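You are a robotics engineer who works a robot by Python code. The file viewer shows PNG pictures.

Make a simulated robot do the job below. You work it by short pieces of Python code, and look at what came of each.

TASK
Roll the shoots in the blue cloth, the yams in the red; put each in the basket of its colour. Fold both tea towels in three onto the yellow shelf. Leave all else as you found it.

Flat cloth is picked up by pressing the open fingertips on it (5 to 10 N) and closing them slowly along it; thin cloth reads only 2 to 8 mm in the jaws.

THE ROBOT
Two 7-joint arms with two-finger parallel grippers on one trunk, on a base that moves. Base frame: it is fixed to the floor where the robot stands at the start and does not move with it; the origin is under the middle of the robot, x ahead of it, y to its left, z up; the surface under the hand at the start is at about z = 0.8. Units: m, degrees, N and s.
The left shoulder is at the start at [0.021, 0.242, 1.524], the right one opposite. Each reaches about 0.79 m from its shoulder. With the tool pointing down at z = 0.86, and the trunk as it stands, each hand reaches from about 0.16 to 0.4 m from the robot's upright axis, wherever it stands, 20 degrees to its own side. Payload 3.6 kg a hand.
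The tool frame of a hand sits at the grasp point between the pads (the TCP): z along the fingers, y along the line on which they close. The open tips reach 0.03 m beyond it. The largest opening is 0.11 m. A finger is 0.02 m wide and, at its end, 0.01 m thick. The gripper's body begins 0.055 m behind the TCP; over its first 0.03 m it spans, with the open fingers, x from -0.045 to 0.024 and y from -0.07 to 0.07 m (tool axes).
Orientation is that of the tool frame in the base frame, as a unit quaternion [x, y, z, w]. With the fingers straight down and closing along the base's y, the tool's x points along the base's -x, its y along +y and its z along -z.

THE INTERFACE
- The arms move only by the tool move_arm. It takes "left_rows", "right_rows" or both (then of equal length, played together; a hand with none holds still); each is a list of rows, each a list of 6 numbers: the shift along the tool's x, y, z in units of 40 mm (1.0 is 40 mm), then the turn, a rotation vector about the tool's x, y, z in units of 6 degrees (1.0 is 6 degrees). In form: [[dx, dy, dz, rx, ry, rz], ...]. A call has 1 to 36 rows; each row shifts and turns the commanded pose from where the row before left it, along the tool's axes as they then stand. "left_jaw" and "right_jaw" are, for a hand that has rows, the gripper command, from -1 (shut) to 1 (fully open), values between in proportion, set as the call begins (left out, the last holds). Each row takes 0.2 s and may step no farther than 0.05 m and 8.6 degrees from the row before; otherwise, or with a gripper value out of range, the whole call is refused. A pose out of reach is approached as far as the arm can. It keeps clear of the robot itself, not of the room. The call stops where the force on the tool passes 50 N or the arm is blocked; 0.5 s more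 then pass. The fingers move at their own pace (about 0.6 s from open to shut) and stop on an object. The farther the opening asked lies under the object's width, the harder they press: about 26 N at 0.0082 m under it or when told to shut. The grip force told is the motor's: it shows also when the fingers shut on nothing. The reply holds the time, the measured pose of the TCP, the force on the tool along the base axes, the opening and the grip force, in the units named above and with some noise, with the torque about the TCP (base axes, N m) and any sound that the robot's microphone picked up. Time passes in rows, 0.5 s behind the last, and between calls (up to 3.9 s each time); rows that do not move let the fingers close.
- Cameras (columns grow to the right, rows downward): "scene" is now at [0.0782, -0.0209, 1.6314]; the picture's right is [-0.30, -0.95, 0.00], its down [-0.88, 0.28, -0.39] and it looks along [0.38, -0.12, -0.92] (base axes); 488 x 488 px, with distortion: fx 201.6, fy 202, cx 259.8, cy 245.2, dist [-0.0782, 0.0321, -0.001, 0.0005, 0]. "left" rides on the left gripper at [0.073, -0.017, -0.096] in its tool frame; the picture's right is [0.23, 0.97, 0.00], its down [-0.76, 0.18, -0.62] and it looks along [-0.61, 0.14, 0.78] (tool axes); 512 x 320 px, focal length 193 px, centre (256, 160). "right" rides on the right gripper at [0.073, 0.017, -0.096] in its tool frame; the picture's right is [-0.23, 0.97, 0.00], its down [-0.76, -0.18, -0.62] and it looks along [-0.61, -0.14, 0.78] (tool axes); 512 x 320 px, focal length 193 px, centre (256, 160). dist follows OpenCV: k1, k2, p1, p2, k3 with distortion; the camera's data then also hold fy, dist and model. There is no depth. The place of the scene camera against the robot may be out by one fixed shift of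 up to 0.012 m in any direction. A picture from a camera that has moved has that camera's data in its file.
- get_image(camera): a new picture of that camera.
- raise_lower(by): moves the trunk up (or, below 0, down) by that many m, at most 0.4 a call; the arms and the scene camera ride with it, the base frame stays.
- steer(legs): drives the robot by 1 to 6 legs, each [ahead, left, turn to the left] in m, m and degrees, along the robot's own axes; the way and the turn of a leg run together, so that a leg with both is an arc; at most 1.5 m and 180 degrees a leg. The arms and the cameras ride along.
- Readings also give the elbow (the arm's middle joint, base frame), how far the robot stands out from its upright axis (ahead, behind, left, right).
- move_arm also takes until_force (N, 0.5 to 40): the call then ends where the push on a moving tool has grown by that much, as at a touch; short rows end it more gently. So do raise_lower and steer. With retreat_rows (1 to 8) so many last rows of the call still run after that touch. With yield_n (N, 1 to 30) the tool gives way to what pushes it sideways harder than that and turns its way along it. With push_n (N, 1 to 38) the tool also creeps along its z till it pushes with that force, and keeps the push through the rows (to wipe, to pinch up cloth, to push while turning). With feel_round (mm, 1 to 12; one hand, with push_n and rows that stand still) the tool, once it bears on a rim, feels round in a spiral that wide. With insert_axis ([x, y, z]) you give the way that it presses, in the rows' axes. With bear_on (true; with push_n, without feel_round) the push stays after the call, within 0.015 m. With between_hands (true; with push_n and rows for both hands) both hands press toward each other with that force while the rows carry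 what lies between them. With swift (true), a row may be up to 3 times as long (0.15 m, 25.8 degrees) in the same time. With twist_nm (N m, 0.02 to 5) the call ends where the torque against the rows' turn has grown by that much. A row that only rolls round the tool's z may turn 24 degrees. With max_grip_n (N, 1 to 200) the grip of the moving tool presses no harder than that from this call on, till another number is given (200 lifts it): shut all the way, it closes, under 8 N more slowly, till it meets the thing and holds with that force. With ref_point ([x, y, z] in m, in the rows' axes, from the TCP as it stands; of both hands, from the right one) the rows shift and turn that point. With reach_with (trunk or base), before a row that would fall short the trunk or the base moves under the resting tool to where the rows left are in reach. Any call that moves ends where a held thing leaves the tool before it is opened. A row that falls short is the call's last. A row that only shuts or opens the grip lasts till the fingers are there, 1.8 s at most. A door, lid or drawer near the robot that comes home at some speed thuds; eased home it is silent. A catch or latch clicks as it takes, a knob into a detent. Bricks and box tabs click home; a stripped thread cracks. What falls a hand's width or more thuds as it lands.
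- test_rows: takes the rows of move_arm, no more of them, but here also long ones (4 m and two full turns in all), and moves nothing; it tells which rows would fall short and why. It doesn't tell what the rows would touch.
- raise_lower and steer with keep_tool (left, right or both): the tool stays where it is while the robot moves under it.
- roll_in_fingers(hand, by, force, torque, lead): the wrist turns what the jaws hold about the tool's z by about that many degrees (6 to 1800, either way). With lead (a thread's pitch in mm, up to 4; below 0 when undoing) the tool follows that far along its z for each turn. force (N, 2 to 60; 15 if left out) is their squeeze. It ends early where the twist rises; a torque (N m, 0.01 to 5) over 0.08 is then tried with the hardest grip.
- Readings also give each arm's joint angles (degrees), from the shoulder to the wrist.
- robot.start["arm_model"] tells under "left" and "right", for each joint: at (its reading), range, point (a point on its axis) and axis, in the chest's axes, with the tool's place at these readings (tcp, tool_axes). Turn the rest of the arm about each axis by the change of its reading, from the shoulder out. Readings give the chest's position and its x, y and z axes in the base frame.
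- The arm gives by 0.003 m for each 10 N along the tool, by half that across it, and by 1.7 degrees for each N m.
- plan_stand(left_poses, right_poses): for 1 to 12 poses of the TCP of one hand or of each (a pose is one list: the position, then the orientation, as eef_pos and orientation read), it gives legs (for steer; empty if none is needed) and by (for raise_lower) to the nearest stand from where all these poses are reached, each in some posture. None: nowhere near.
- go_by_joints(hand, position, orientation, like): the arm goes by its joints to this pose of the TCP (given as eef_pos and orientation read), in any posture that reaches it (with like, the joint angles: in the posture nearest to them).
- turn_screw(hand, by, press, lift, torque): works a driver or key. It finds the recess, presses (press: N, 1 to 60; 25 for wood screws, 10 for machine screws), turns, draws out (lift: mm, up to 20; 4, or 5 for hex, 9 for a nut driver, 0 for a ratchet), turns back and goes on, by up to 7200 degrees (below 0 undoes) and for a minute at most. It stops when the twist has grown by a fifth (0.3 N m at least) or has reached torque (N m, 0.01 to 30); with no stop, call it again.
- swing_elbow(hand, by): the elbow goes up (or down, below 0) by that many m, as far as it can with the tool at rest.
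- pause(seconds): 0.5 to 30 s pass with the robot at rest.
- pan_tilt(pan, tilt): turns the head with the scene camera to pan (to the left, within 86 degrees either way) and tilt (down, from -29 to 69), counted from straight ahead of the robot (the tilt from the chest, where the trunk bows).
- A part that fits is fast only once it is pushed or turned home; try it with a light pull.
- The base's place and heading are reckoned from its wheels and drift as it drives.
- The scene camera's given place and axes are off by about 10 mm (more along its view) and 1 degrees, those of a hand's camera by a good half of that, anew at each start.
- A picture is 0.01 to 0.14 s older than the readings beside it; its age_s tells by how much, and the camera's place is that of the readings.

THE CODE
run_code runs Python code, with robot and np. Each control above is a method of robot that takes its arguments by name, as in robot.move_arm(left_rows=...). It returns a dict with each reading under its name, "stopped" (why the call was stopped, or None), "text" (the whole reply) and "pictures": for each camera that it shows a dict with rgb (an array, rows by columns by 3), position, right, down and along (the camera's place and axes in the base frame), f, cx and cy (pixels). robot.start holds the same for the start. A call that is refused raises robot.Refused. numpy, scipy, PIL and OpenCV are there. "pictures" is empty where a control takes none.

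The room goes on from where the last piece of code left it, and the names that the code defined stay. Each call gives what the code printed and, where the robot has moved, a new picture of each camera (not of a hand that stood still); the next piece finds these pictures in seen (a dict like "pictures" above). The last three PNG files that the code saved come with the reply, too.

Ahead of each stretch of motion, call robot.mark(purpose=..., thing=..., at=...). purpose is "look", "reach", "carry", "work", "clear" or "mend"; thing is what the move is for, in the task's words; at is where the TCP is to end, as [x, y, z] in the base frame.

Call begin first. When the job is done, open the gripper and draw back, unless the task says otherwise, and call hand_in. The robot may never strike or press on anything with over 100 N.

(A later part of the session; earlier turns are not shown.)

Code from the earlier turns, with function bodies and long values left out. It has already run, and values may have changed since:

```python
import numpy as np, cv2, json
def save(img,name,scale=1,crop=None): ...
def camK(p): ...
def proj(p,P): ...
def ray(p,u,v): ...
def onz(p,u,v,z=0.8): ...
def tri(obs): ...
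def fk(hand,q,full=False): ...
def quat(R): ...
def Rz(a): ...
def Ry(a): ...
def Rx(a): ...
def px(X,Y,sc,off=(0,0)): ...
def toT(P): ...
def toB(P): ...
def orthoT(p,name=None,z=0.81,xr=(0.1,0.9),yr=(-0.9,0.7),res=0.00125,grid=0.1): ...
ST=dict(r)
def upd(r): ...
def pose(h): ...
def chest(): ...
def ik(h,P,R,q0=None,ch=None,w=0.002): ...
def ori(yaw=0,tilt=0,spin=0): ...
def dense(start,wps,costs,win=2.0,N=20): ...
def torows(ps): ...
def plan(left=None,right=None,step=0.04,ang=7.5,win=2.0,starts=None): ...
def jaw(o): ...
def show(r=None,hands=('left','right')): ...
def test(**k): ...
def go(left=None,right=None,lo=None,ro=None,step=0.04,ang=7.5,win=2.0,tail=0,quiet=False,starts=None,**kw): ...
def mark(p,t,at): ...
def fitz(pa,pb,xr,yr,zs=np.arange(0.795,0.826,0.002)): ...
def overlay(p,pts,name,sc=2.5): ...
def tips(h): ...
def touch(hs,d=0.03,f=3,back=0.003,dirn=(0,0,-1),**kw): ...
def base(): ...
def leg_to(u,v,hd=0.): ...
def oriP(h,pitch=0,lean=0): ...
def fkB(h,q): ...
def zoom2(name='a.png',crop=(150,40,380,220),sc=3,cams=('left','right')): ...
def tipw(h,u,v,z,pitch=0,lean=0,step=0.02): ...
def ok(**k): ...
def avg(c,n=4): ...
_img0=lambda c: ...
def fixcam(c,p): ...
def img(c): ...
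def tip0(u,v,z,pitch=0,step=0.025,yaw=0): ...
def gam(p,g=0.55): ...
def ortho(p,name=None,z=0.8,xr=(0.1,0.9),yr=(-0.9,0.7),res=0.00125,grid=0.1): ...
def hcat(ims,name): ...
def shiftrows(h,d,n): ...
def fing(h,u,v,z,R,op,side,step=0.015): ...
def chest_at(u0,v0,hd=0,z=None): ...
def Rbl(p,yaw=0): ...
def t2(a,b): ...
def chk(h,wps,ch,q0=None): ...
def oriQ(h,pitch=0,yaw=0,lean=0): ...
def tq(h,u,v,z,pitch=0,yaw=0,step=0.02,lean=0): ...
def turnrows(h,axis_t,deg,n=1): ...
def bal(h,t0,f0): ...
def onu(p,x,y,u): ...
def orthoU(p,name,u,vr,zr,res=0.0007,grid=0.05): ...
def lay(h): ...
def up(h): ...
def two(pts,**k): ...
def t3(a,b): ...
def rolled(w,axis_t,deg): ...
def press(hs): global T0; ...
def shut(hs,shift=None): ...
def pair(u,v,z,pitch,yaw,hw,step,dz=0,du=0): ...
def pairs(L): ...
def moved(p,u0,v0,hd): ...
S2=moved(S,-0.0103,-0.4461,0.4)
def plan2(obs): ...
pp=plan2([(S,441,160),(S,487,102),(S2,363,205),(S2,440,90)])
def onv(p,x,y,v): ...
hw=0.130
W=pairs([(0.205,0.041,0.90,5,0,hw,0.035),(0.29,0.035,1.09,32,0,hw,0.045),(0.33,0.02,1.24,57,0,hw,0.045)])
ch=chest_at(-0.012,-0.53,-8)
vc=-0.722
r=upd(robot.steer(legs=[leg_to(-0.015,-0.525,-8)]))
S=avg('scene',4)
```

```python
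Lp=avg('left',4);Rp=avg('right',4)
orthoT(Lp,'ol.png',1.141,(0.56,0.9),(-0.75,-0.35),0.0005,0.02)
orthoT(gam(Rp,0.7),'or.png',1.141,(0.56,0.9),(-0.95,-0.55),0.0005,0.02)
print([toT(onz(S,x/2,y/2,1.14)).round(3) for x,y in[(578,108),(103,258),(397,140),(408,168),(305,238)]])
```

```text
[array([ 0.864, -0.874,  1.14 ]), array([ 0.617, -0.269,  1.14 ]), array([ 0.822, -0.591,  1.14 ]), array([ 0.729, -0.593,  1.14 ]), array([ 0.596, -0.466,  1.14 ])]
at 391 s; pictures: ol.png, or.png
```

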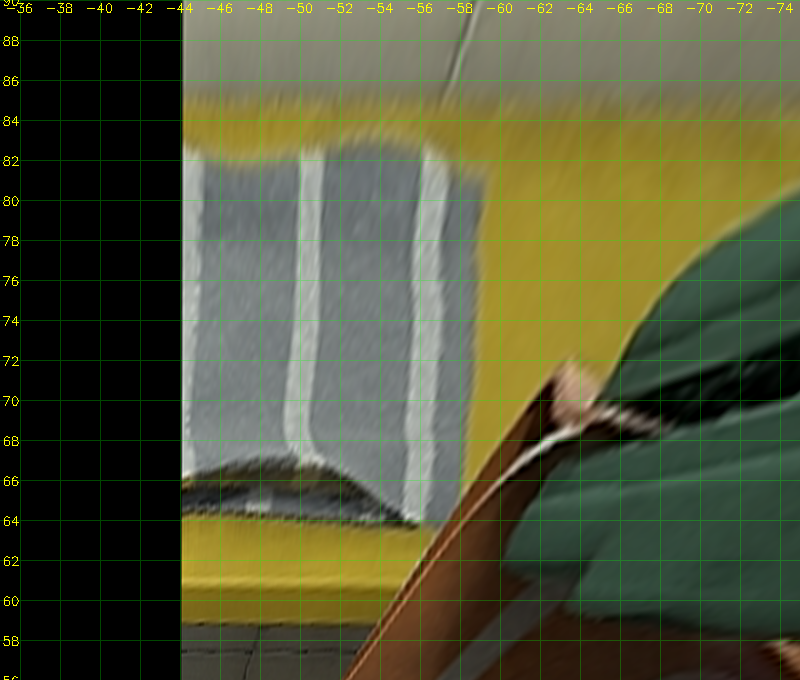

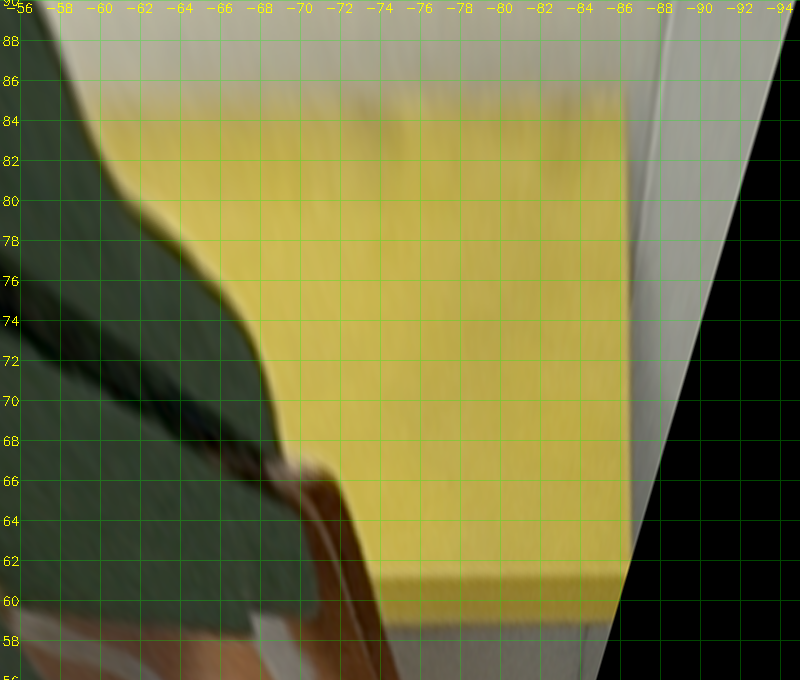

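```python
hw=0.1315
W=pairs([(0.51,-0.675,1.44,69,-4,hw,0.04),(0.607,-0.724,1.468,75,0,hw,0.025)])
W2=pairs([(0.620,-0.724,1.448,75,0,hw,0.02),(0.677,-0.720,1.402,78,0,hw,0.02),(0.789,-0.712,1.283,84,0,hw,0.02)])
print(ok(left=W['left']+W2['left'],right=W['right']+W2['right'],step=0.04))
if ok(**W):
    mark('carry','orange tea towel',W['left'][-1][0]);go(**W,tail=2)
S=avg('scene',4);save(gam(S,0.7)['rgb'],'s.png',4,(100,0,350,130))
Lp=img('left');Rp=img('right')
save(gam(Lp,0.7)['rgb'],'l.png',3,(0,0,320,240));save(gam(Rp,0.7)['rgb'],'r.png',3,(200,0,512,240))
```

```text
True
left T [ 0.5781 -0.5913  1.4758] z [ 0.97 -0.   -0.25] y [ 0.25 -0.    0.97] open 0.0025 grip 26.6 F [ 0.4 -2.6  0.8] q [115, 2, -61, 74, 67, -119, 8] elb [ 0.36 -0.35  1.36]
right T [ 0.5787 -0.8547  1.4754] z [ 0.97 -0.   -0.26] y [-0.26 -0.   -0.97] open 0.0025 grip 25.6 F [ 0.3 -0.5 -0.6] q [104, 34, -46, 83, 74, -91, -34] elb [ 0.24 -0.97  1.31]
t 394.3 stopped None ["left joints allow a turn about the tool's z of: [180.0, -200.0]", "right joints allow a turn about the tool's z of: [250.0, -140.0]"]
at 395 s; pictures: scene, right, left, s.png, l.png, r.png
```

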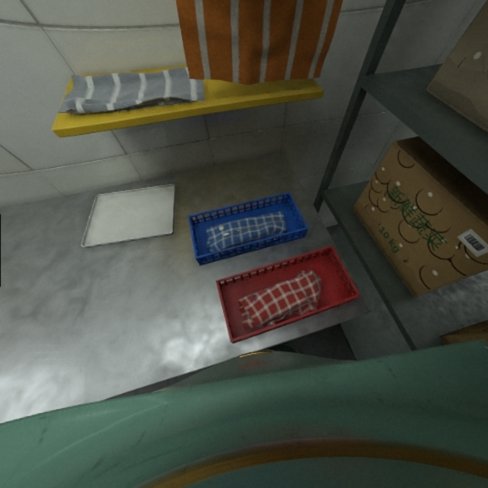

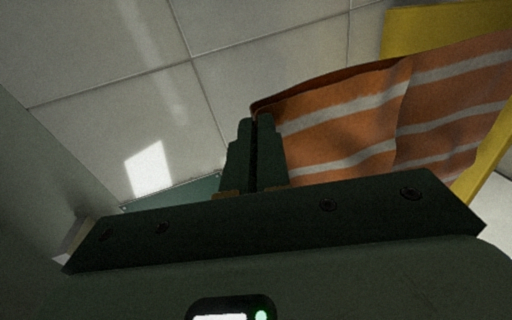

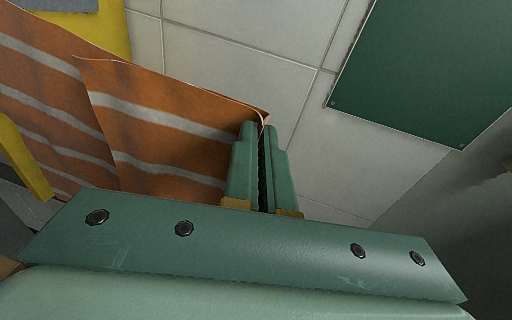

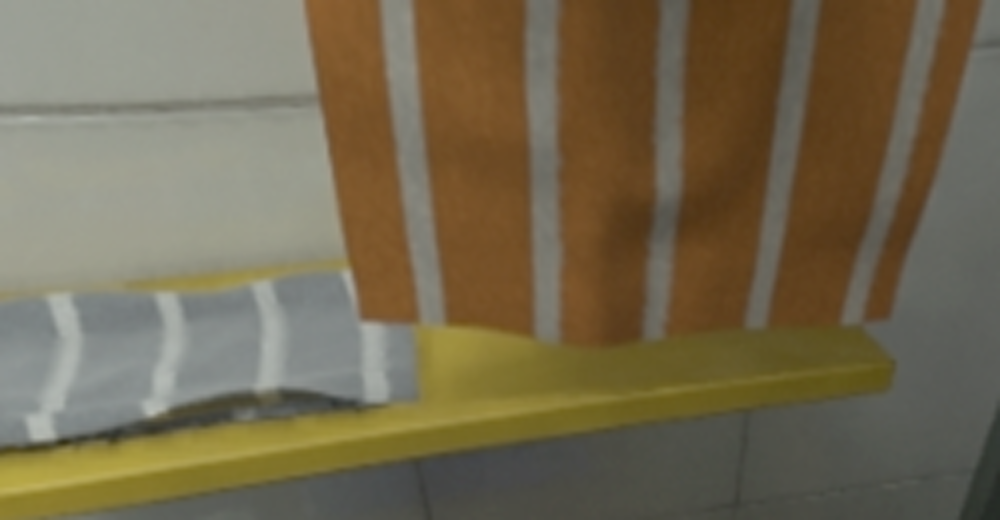

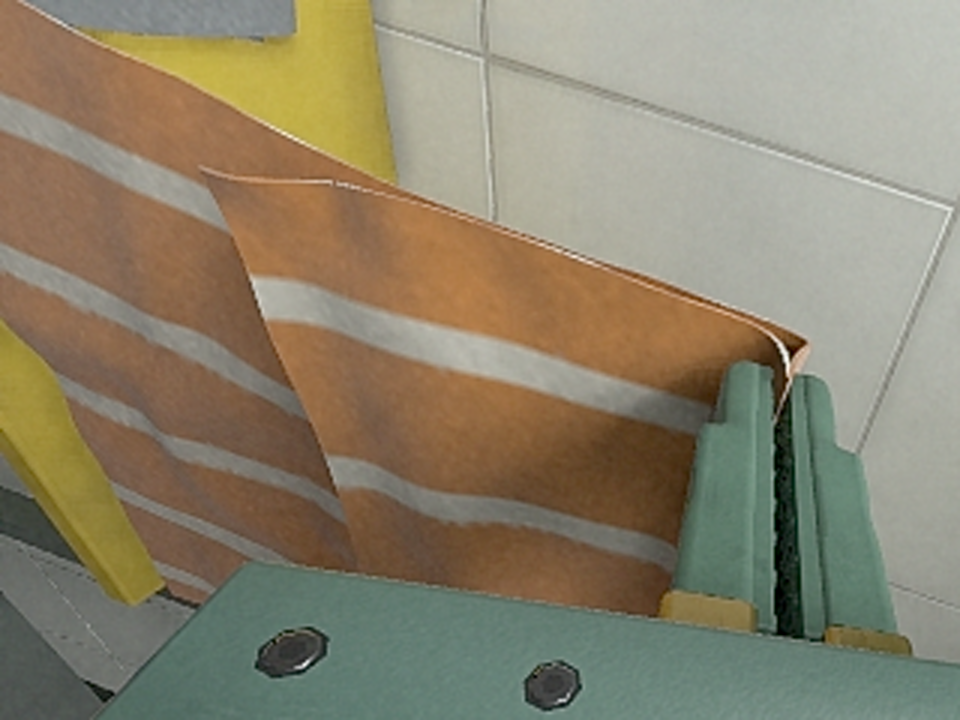

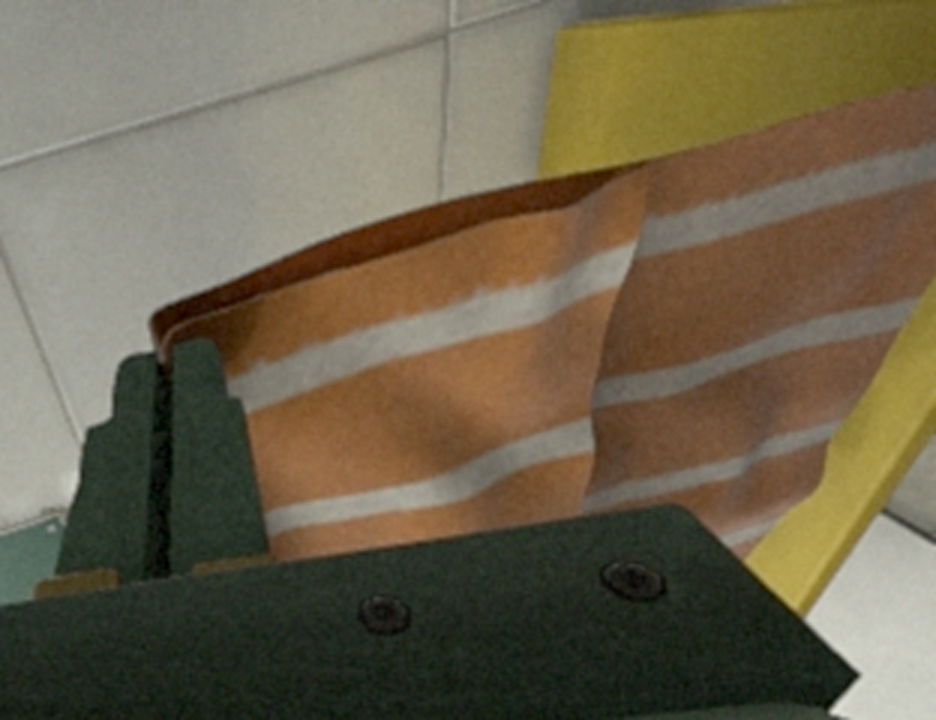

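```python
Sx=[(430,323),(548,343),(652,340),(756,328),(852,323),(890,320)]
Rx_=[None,(778,520),(835,430),(912,312),None,None]
Lx=[None,None,(60,382),(112,486),(160,566),(165,590)]
for s_,r_,l_ in zip(Sx,Rx_,Lx):
    o=[(S,*px(*s_,4,(100,0)))]
    if r_:o.append((Rp,*px(*r_,3,(200,0))))
    if l_:o.append((Lp,*px(*l_,3,(0,0))))
    if len(o)>1: X,e=tri(o);print(toT(X).round(3),e)
print([onu(S,*px(x,y,4,(100,0)),0.615).round(3) for x,y in[(360,319),(430,323),(652,340),(890,320)]],toT(onz(S,*px(893,362,4,(100,0)),1.14)),toT(onz(S,*px(418,400,4,(100,0)),1.145)))
```

```text
[ 0.625 -0.655  1.17 ] [0.0027, 0.0027]
[ 0.626 -0.711  1.164] [0.0053, 0.0035, 0.0026]
[ 0.623 -0.771  1.164] [0.0066, 0.004, 0.004]
[ 0.626 -0.837  1.156] [0.0042, 0.0042]
[ 0.623 -0.858  1.155] [0.0065, 0.0065]
[array([ 0.615, -0.561,  1.193]), array([ 0.615, -0.595,  1.187]), array([ 0.615, -0.713,  1.166]), array([ 0.615, -0.859,  1.162])] [ 0.61454827 -0.8668607   1.14      ] [ 0.63514214 -0.58165832  1.145     ]
at 395 s; pictures: none, as the robot has not moved
```

```python
W2=pairs([(0.624,-0.724,1.448,75,0,hw,0.02),(0.680,-0.721,1.402,78,0,hw,0.02),(0.792,-0.714,1.284,84,0,hw,0.02)])
if ok(**W2):
    mark('work','orange tea towel',W2['left'][-1][0]);go(**W2,tail=1)
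S=avg('scene',4);save(gam(S,0.7)['rgb'],'s.png',4,(100,0,350,130))
Lp=avg('left',3);Rp=avg('right',3)
save(gam(Lp,0.7)['rgb'],'l.png',3,(0,0,320,280));save(gam(Rp,0.7)['rgb'],'r.png',3,(200,0,512,280))
```

```text
left T [ 0.7618 -0.5817  1.2864] z [ 0.99  0.01 -0.11] y [0.11 0.   0.99] open 0.0025 grip 26.4 F [ 0.7 -2.8  0.9] q [99, 0, -80, 45, 27, -65, 2] elb [ 0.38 -0.37  1.27]
right T [ 0.762  -0.8445  1.287 ] z [ 0.99 -0.   -0.11] y [-0.11  0.   -0.99] open 0.0025 grip 26.5 F [-0.  -0.7 -0.6] q [89, 16, -53, 45, 38, -34, -54] elb [ 0.3  -0.88  1.23]
t 401.2 stopped None ["left joints allow a turn about the tool's z of: [200.0, -210.0]", "right joints allow a turn about the tool's z of: [360.0, -220.0]"]
at 401 s; pictures: scene, right, left, s.png, l.png, r.png
```

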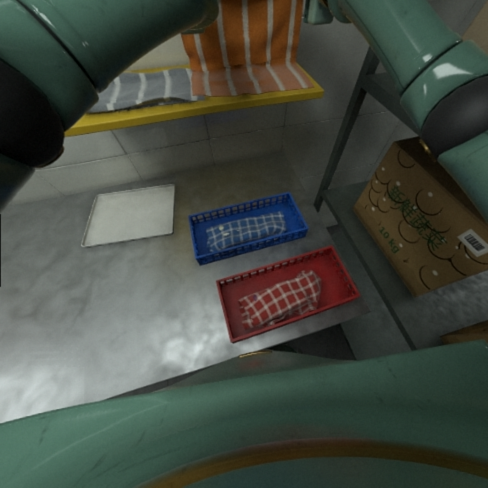

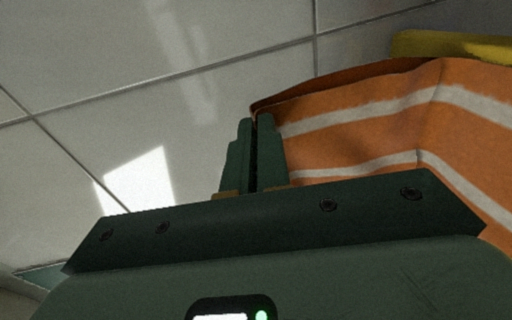

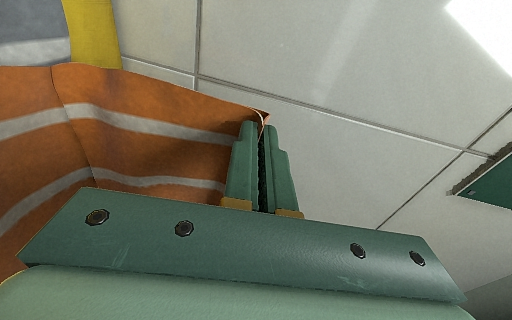

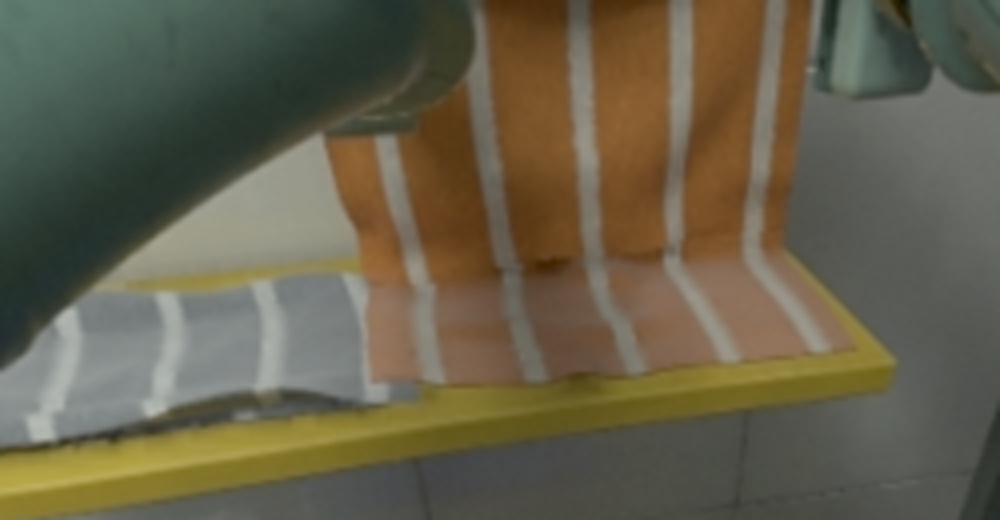

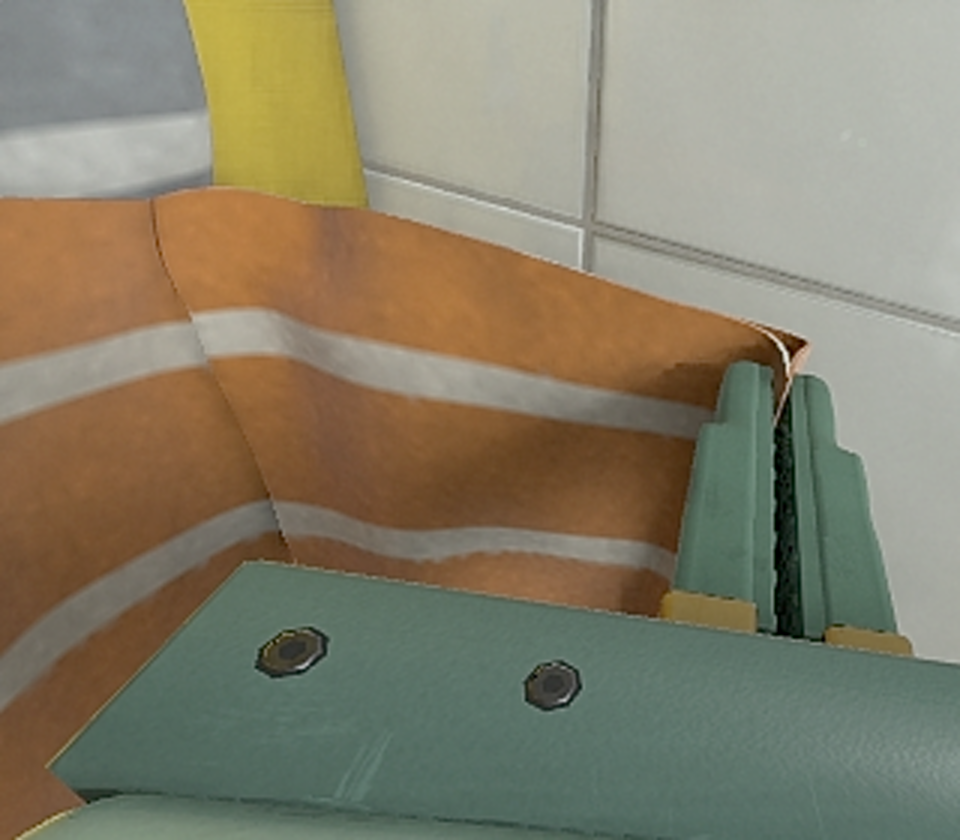

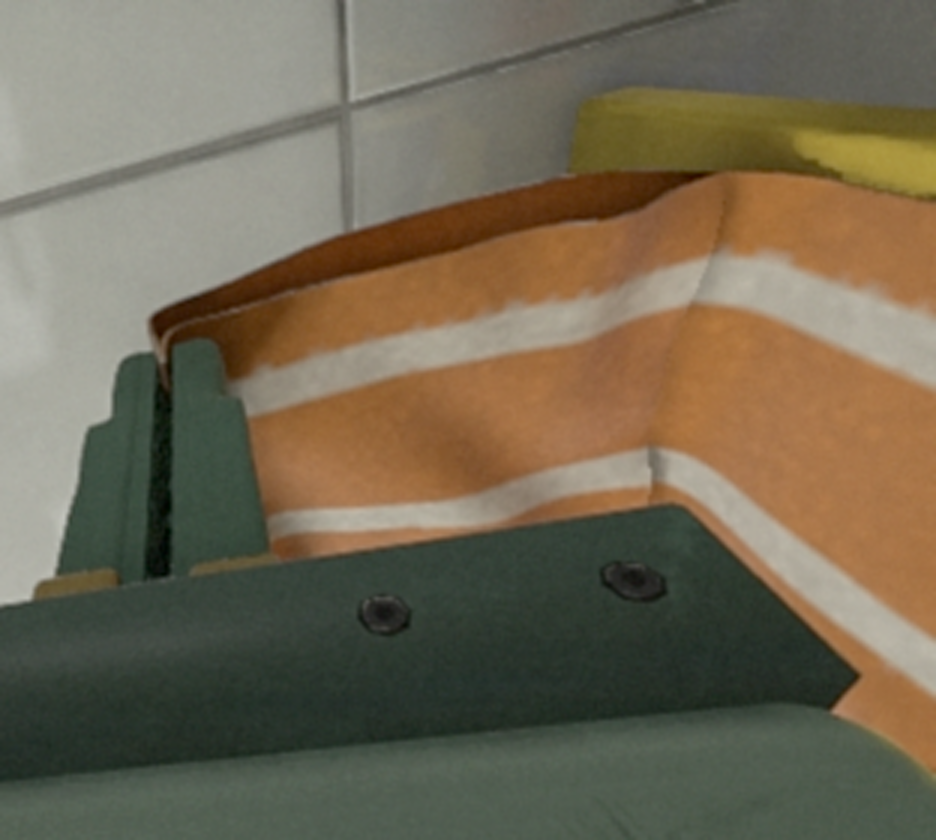

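```python
print([toT(onz(S,*px(x,y,4,(100,0)),z)).round(3)[:2] for x,y,z in[(372,381,1.149),(537,382,1.141),(635,375,1.141),(855,349,1.141),(893,362,1.14),(635,392,1.14)]])
vl,vr=-0.714+hw,-0.714-hw
WL=[tq('left',0.752,vl,1.279,80,0,0.018),tq('left',0.672,vl,1.196,70,0,0.018),tq('left',0.651,vl,1.171,68,0,0.012)]
WR=[tq('right',0.752,vr,1.263,80,0,0.018),tq('right',0.670,vr,1.184,70,0,0.018),tq('right',0.648,vr,1.161,68,0,0.012)]
if ok(left=WL,right=WR):
    mark('work','orange tea towel',WL[-1][0]);go(left=WL,right=WR,tail=1,ang=5)
S=avg('scene',4);save(gam(S,0.7)['rgb'],'s.png',4,(100,20,350,150))
Lp=avg('left',3);Rp=avg('right',3)
save(gam(Lp,0.7)['rgb'],'l.png',4,(140,20,380,220));save(gam(Rp,0.7)['rgb'],'r.png',4,(130,20,370,220))
```

```text
[array([ 0.657, -0.559]), array([ 0.645, -0.652]), array([ 0.637, -0.71 ]), array([ 0.634, -0.85 ]), array([ 0.614, -0.867]), array([ 0.619, -0.704])]
left T [ 0.6241 -0.5827  1.1824] z [ 0.93 -0.   -0.37] y [ 0.37 -0.    0.93] open 0.0024 grip 26.2 F [ 0.  -2.5  0.9] q [86, 12, -76, 89, 47, -107, 20] elb [ 0.38 -0.31  1.2 ]
right T [ 0.6209 -0.8466  1.1723] z [ 0.93  0.   -0.37] y [-0.37 -0.   -0.93] open 0.0025 grip 26.2 F [ 0.5 -0.3 -0.3] q [68, 39, -50, 96, 46, -67, -30] elb [ 0.21 -0.99  1.14]
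t 404.9 stopped None ["left joints allow a turn about the tool's z of: [220.0, -210.0]", "right joints allow a turn about the tool's z of: [270.0, -210.0]"]
at 405 s; pictures: scene, right, left, s.png, l.png, r.png
```

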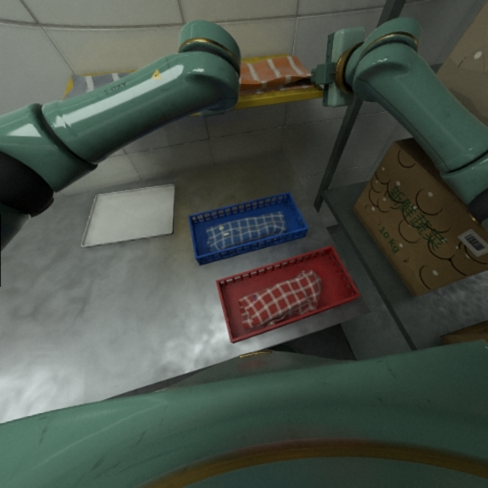

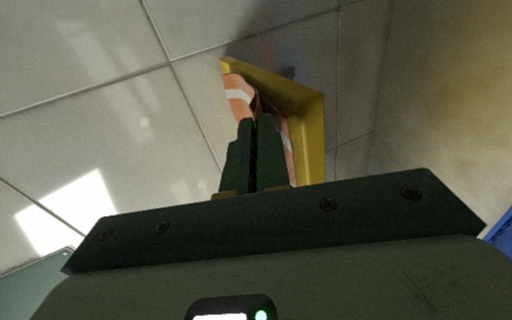

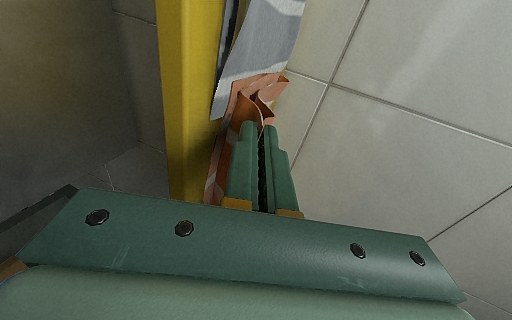

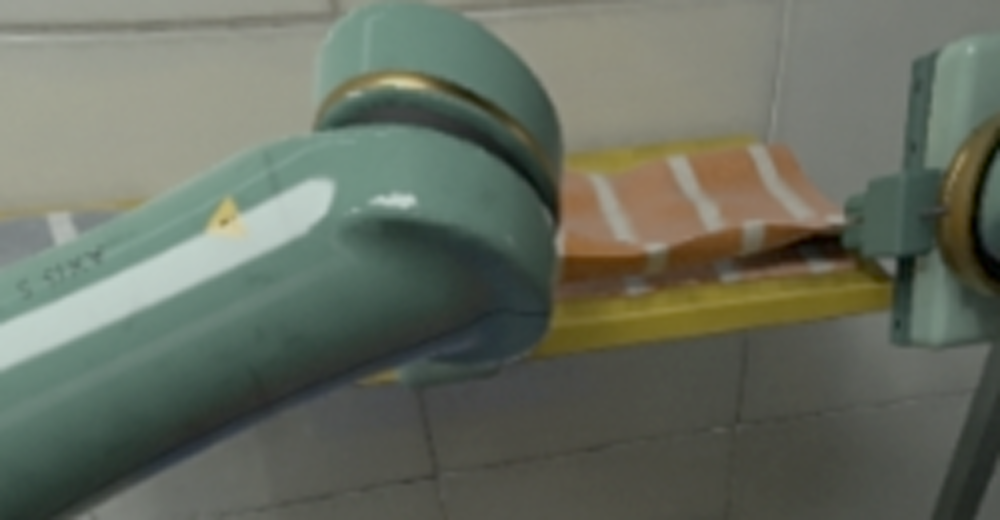

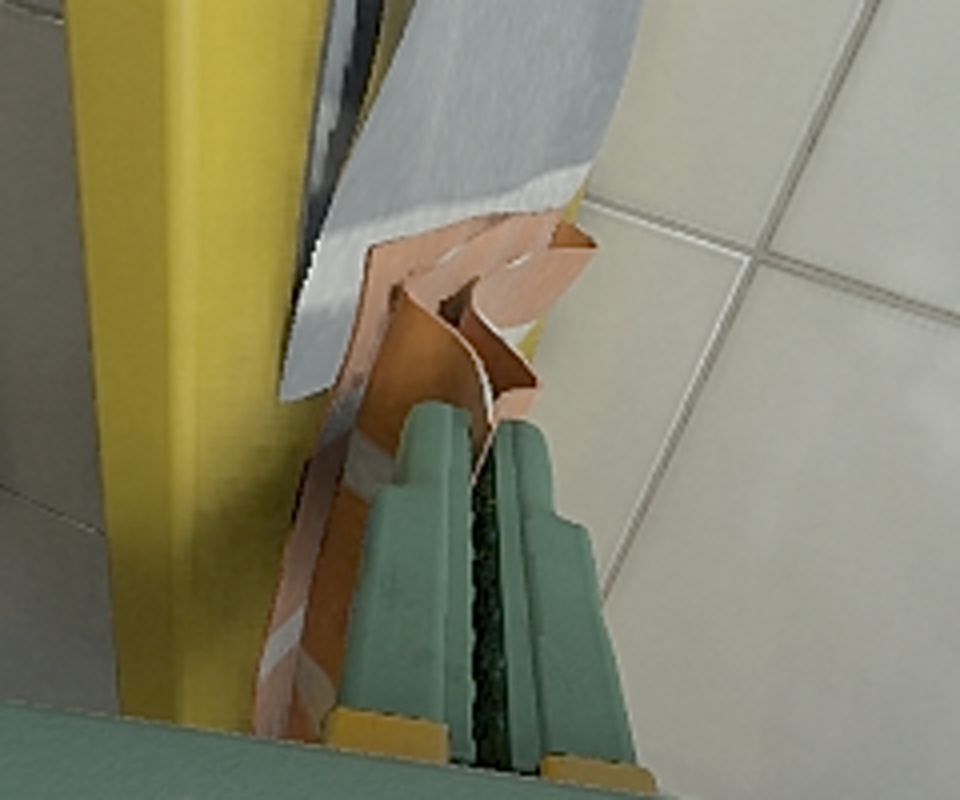

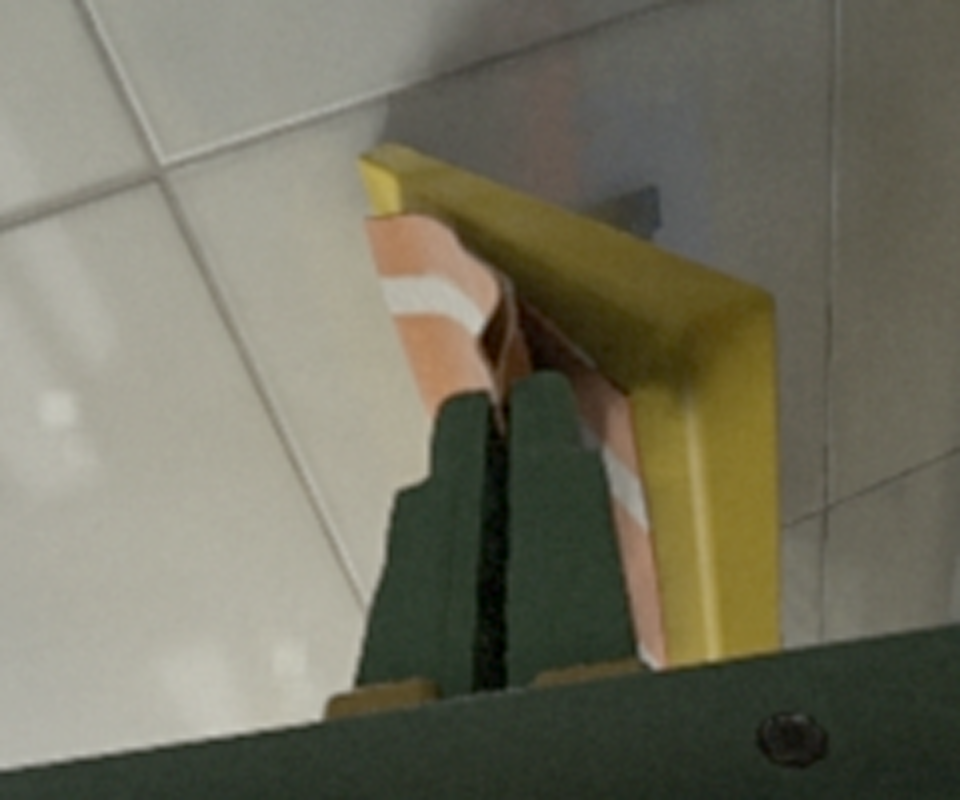

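```python
go(left=[tq('left',0.638,vl,1.170,69,0,0.008)],right=[tq('right',0.646,vr,1.161,69,0,0.008)],win=1,quiet=True)
WL=[tq('left',0.637,vl,1.1715,69,0,0.001),tq('left',0.595,vl,1.173,69,0,0.018),tq('left',0.54,vl+0.03,1.215,52,-6,0.03)]
WR=[tq('right',0.645,vr,1.1625,69,0,0.001),tq('right',0.598,vr,1.165,69,0,0.018),tq('right',0.535,vr+0.015,1.215,52,-6,0.03)]
mark('clear','orange tea towel',WL[-1][0])
if ok(left=WL,right=WR): go(left=WL,right=WR,lo=0.016,ro=0.016,win=1.5)
S=avg('scene',6);save(gam(S,0.7)['rgb'],'s.png',4,(40,30,340,150))
Lp=avg('left',4);Rp=avg('right',4)
save(gam(Lp,0.7)['rgb'],'l.png',4,(190,0,390,220));save(gam(Rp,0.7)['rgb'],'r.png',4,(130,0,330,220))
```

```text
left T [ 0.5157 -0.5501  1.2327] z [ 0.79 -0.08 -0.61] y [ 0.61 -0.06  0.79] open 0.0164 grip 0.0 F [-0.1 -2.   1.1] q [88, 17, -62, 111, 91, -142, 36] elb [ 0.39 -0.28  1.22]
right T [ 0.5108 -0.8281  1.2331] z [ 0.79 -0.08 -0.61] y [-0.61  0.06 -0.79] open 0.0155 grip 0.1 F [ 0.5 -0.6 -0.7] q [80, 43, -49, 114, 83, -113, -3] elb [ 0.21 -1.01  1.2 ]
t 408.4 stopped None ["left joints allow a turn about the tool's z of: [210.0, -130.0]", "right joints allow a turn about the tool's z of: [230.0, -170.0]"]
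at 408 s; pictures: scene, right, left, s.png, l.png, r.png
```

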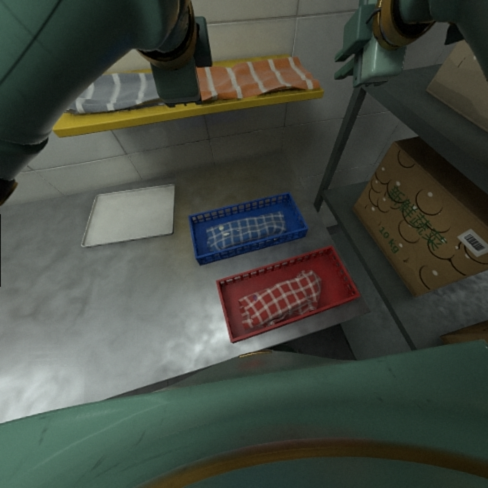

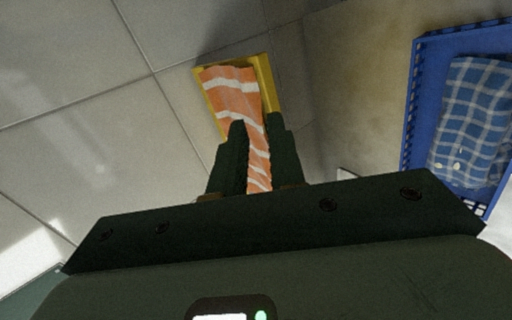

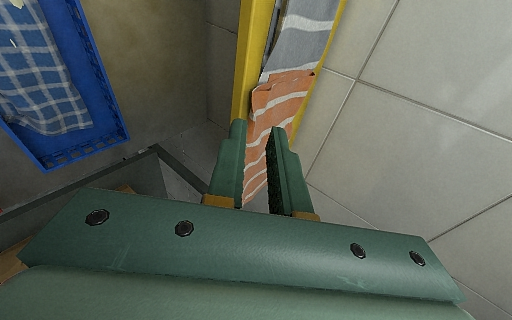

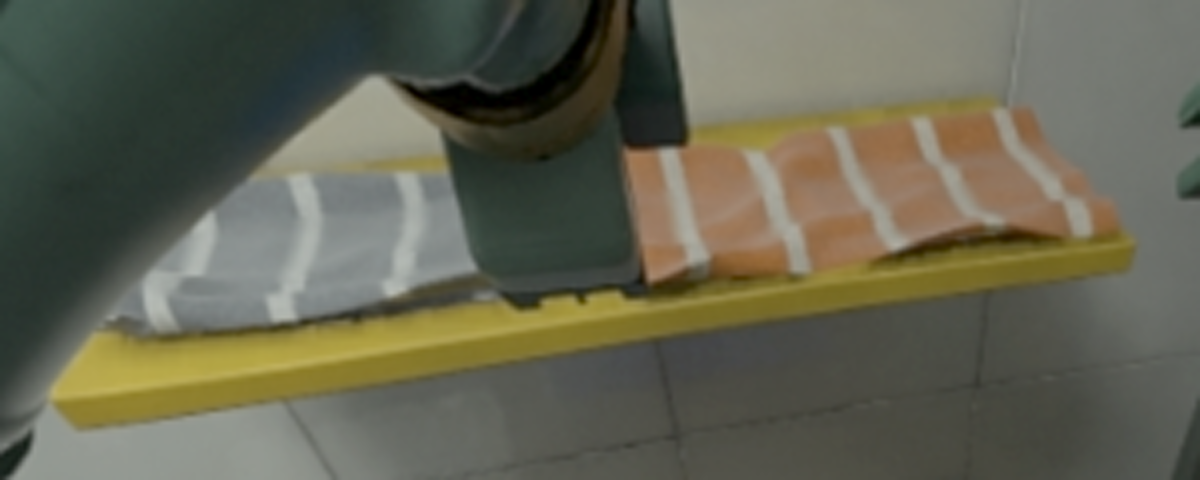

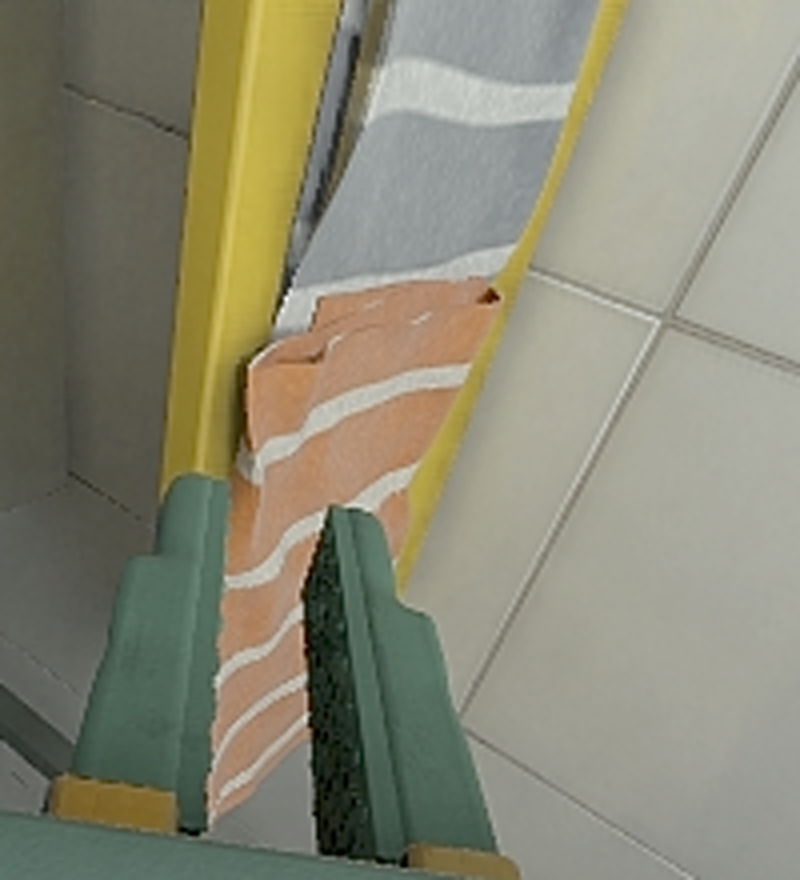

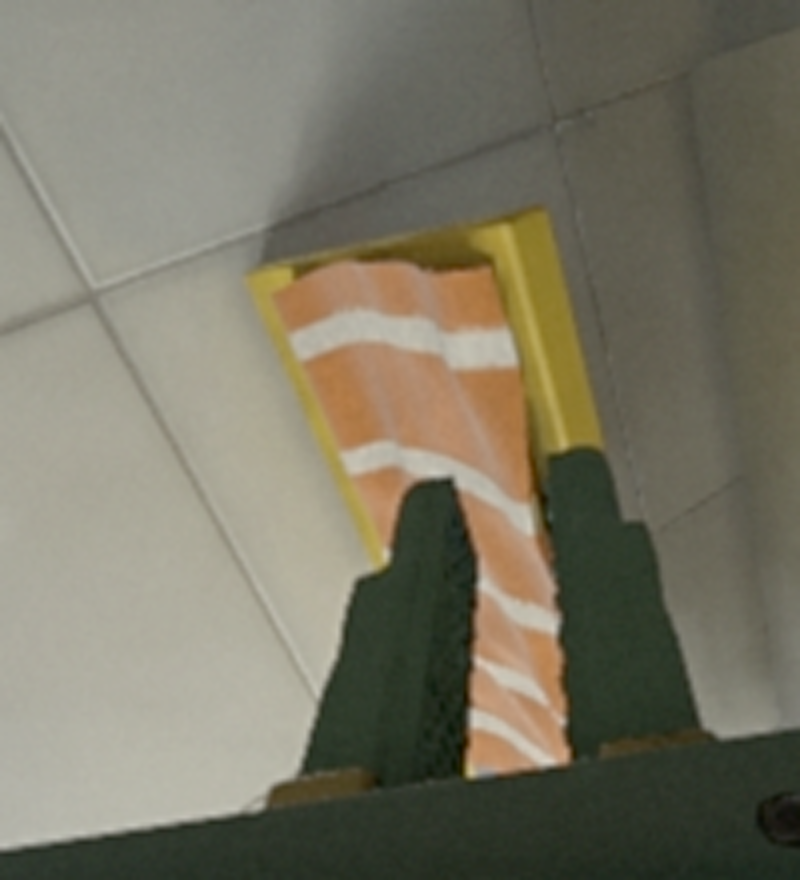

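```python
for n,a,b in[('right back',(275,294),(1030,108)),('right front',(492,267),(1117,228)),('stripe5 back',(298,345),(1002,111)),('stripe5 front',(515,347),(1080,236)),('stripe4 back',(345,463),(922,119)),('stripe4 front',(532,520),(995,226))]:
    X,e=tri([(Rp,*px(*a,4,(130,0))),(S,*px(*b,4,(40,30)))]);print(n,toT(X).round(3),e)
for n,a,b in[('stripe1 back',(468,373),(668,149)),('stripe1 front',(250,468),(700,268)),('stripe2 back',(415,472),(755,152)),('stripe2 front',(226,582),(800,273))]:
    X,e=tri([(Lp,*px(*a,4,(190,0))),(S,*px(*b,4,(40,30)))]);print(n,toT(X).round(3),e)
S=avg('scene',10)
orthoT(gam(S,0.7),'o.png',0.83,(0.1,0.85),(-0.92,-0.02),0.0009,0.1)
orthoT(gam(S,0.7),'o2.png',1.148,(0.56,0.9),(-0.92,-0.22),0.0007,0.05)
save(gam(avg('right',8),0.7)['rgb'],'r.png',5,(385,5,512,225))
```

```text
right back [ 0.77  -0.859  1.159] [0.0019, 0.0019]
right front [ 0.62  -0.857  1.146] [0.0, 0.0]
stripe5 back [ 0.768 -0.838  1.16 ] [0.002, 0.002]
stripe5 front [ 0.622 -0.834  1.144] [0.0005, 0.0005]
stripe4 back [ 0.77  -0.781  1.16 ] [0.0015, 0.0015]
stripe4 front [ 0.624 -0.779  1.154] [0.0009, 0.0009]
stripe1 back [ 0.798 -0.612  1.152] [0.0013, 0.0013]
stripe1 front [ 0.63  -0.605  1.149] [0.0009, 0.0009]
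stripe2 back [ 0.792 -0.669  1.145] [0.0021, 0.0021]
stripe2 front [ 0.637 -0.664  1.139] [0.0019, 0.0019]
at 408 s; pictures: o.png, o2.png, r.png
```

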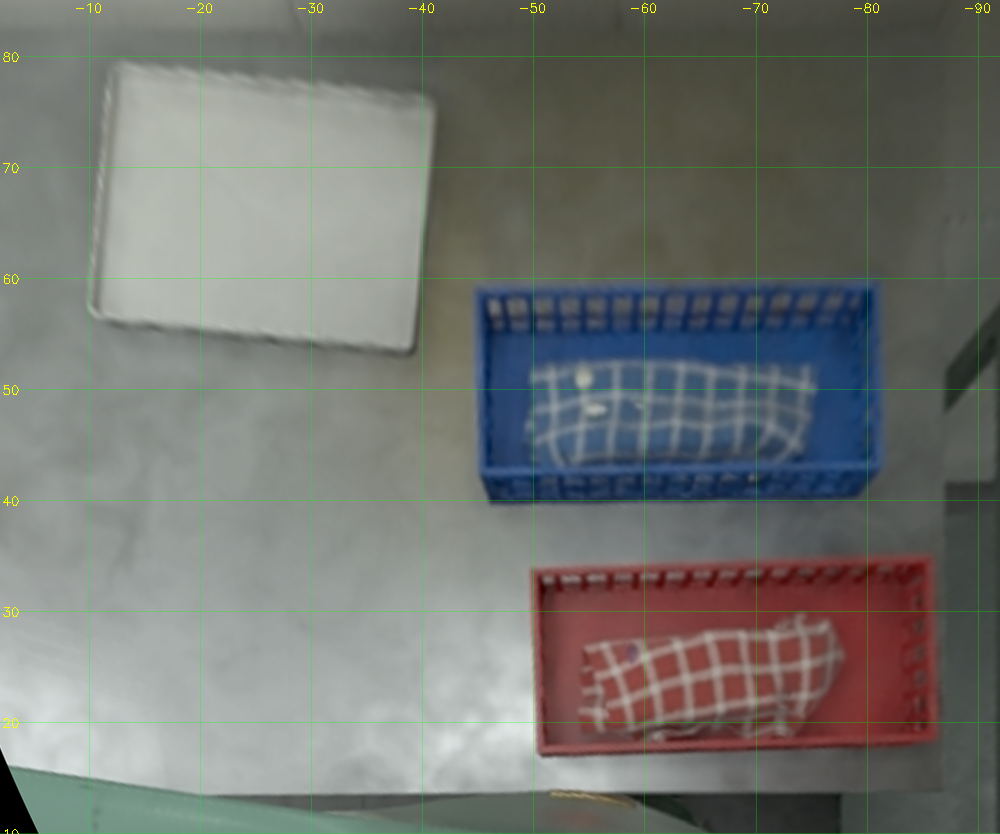

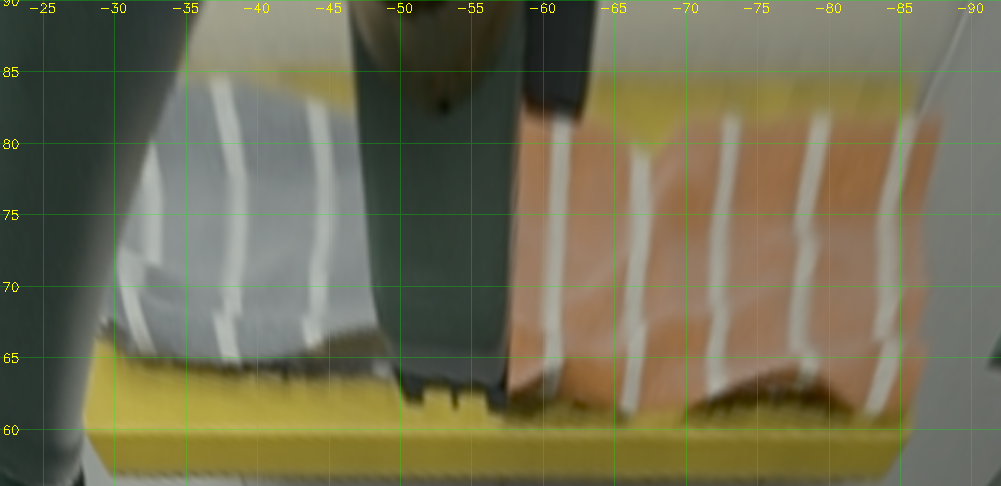

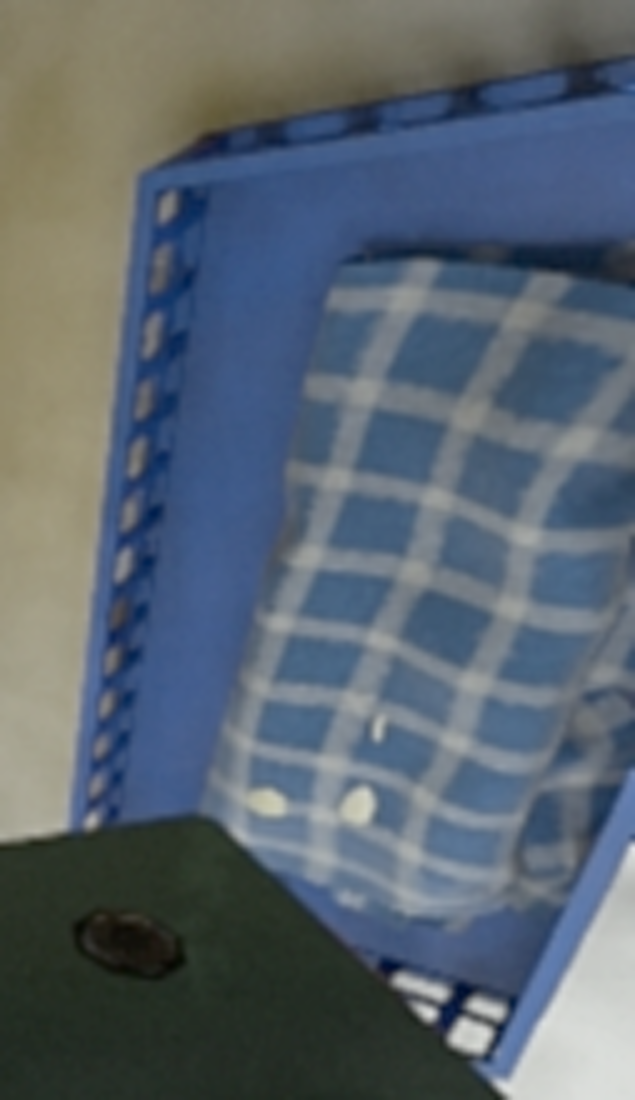

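```python
WL=[tq('left',0.45,-0.43,1.10,30,-8,0.035)];WR=[tq('right',0.43,-0.72,1.10,30,-8,0.035)]
chk('left',WL,None);chk('right',WR,None)
if ok(left=WL,right=WR):
    mark('clear','tea towels',WL[-1][0]);go(left=WL,right=WR,left_jaw=1,right_jaw=1,tail=1)
S=avg('scene',8);save(gam(S,0.75)['rgb'],'s.png',3,(30,20,400,360))
```

```text
left [ 0.435 -0.428  1.126] err 0.0 0.0 q [80, 43, -63, 133, 112, -135, 39] elb [ 0.34 -0.14  1.19]
right [ 0.415 -0.718  1.126] err 0.0 0.0 q [90, 36, -74, 125, 106, -125, 36] elb [ 0.24 -0.98  1.23]
left T [ 0.4346 -0.4279  1.1267] z [ 0.49 -0.07 -0.87] y [ 0.86 -0.12  0.49] open 0.11 grip 0.1 F [-0.2 -1.4  0.8] q [82, 43, -64, 133, 112, -134, 38] elb [ 0.34 -0.14  1.2 ]
right T [ 0.415  -0.7171  1.1268] z [ 0.49 -0.07 -0.87] y [-0.86  0.13 -0.5 ] open 0.1095 grip 0.1 F [ 0.6 -0.6 -0.2] q [87, 35, -70, 125, 108, -129, 38] elb [ 0.25 -0.97  1.21]
t 410.6 stopped None ["left joints allow a turn about the tool's z of: [220.0, -140.0]", "right joints allow a turn about the tool's z of: [140.0, -220.0]"]
at 411 s; pictures: scene, right, left, s.png
```

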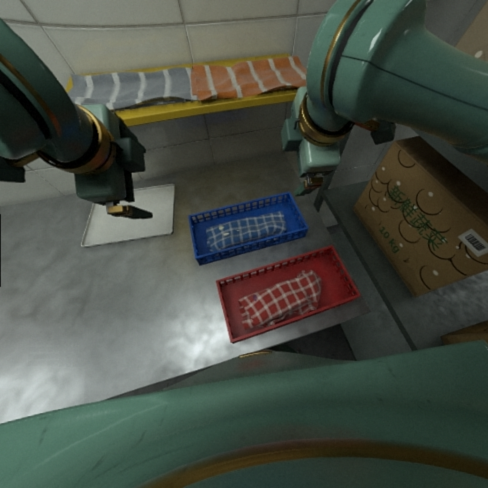

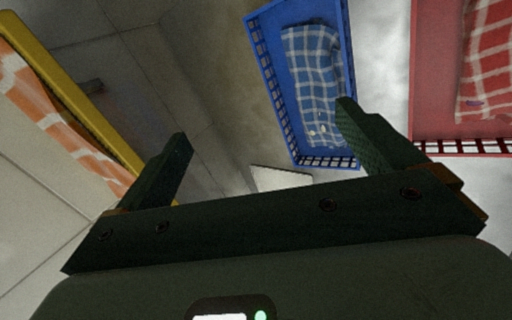

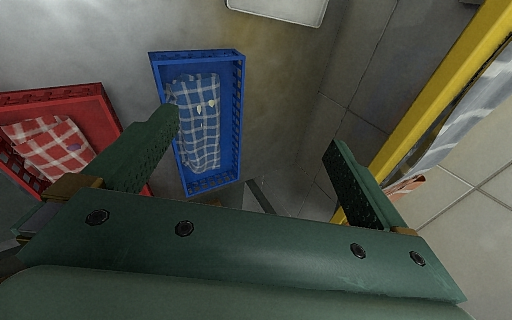

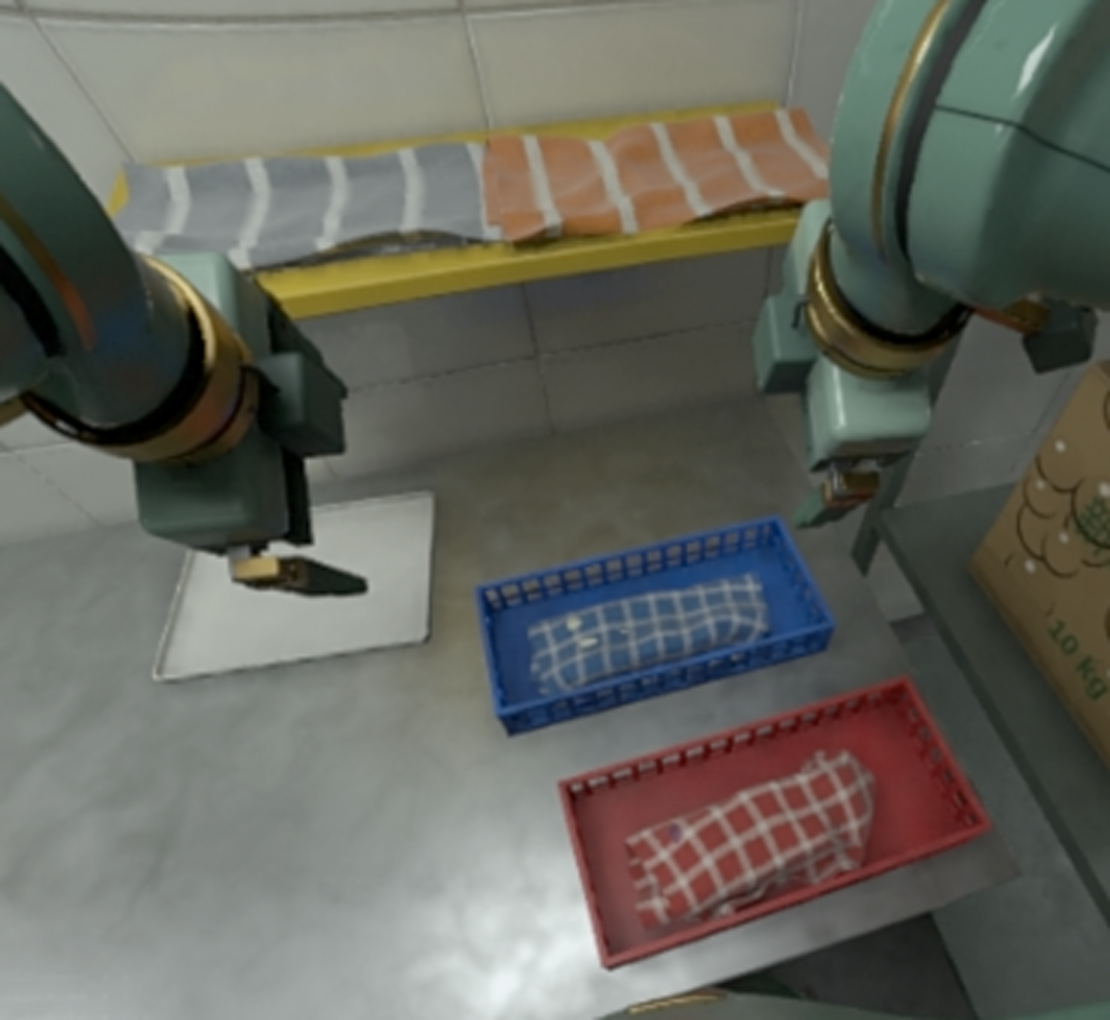

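Request:
hand_in()

```text
Handed in.
```

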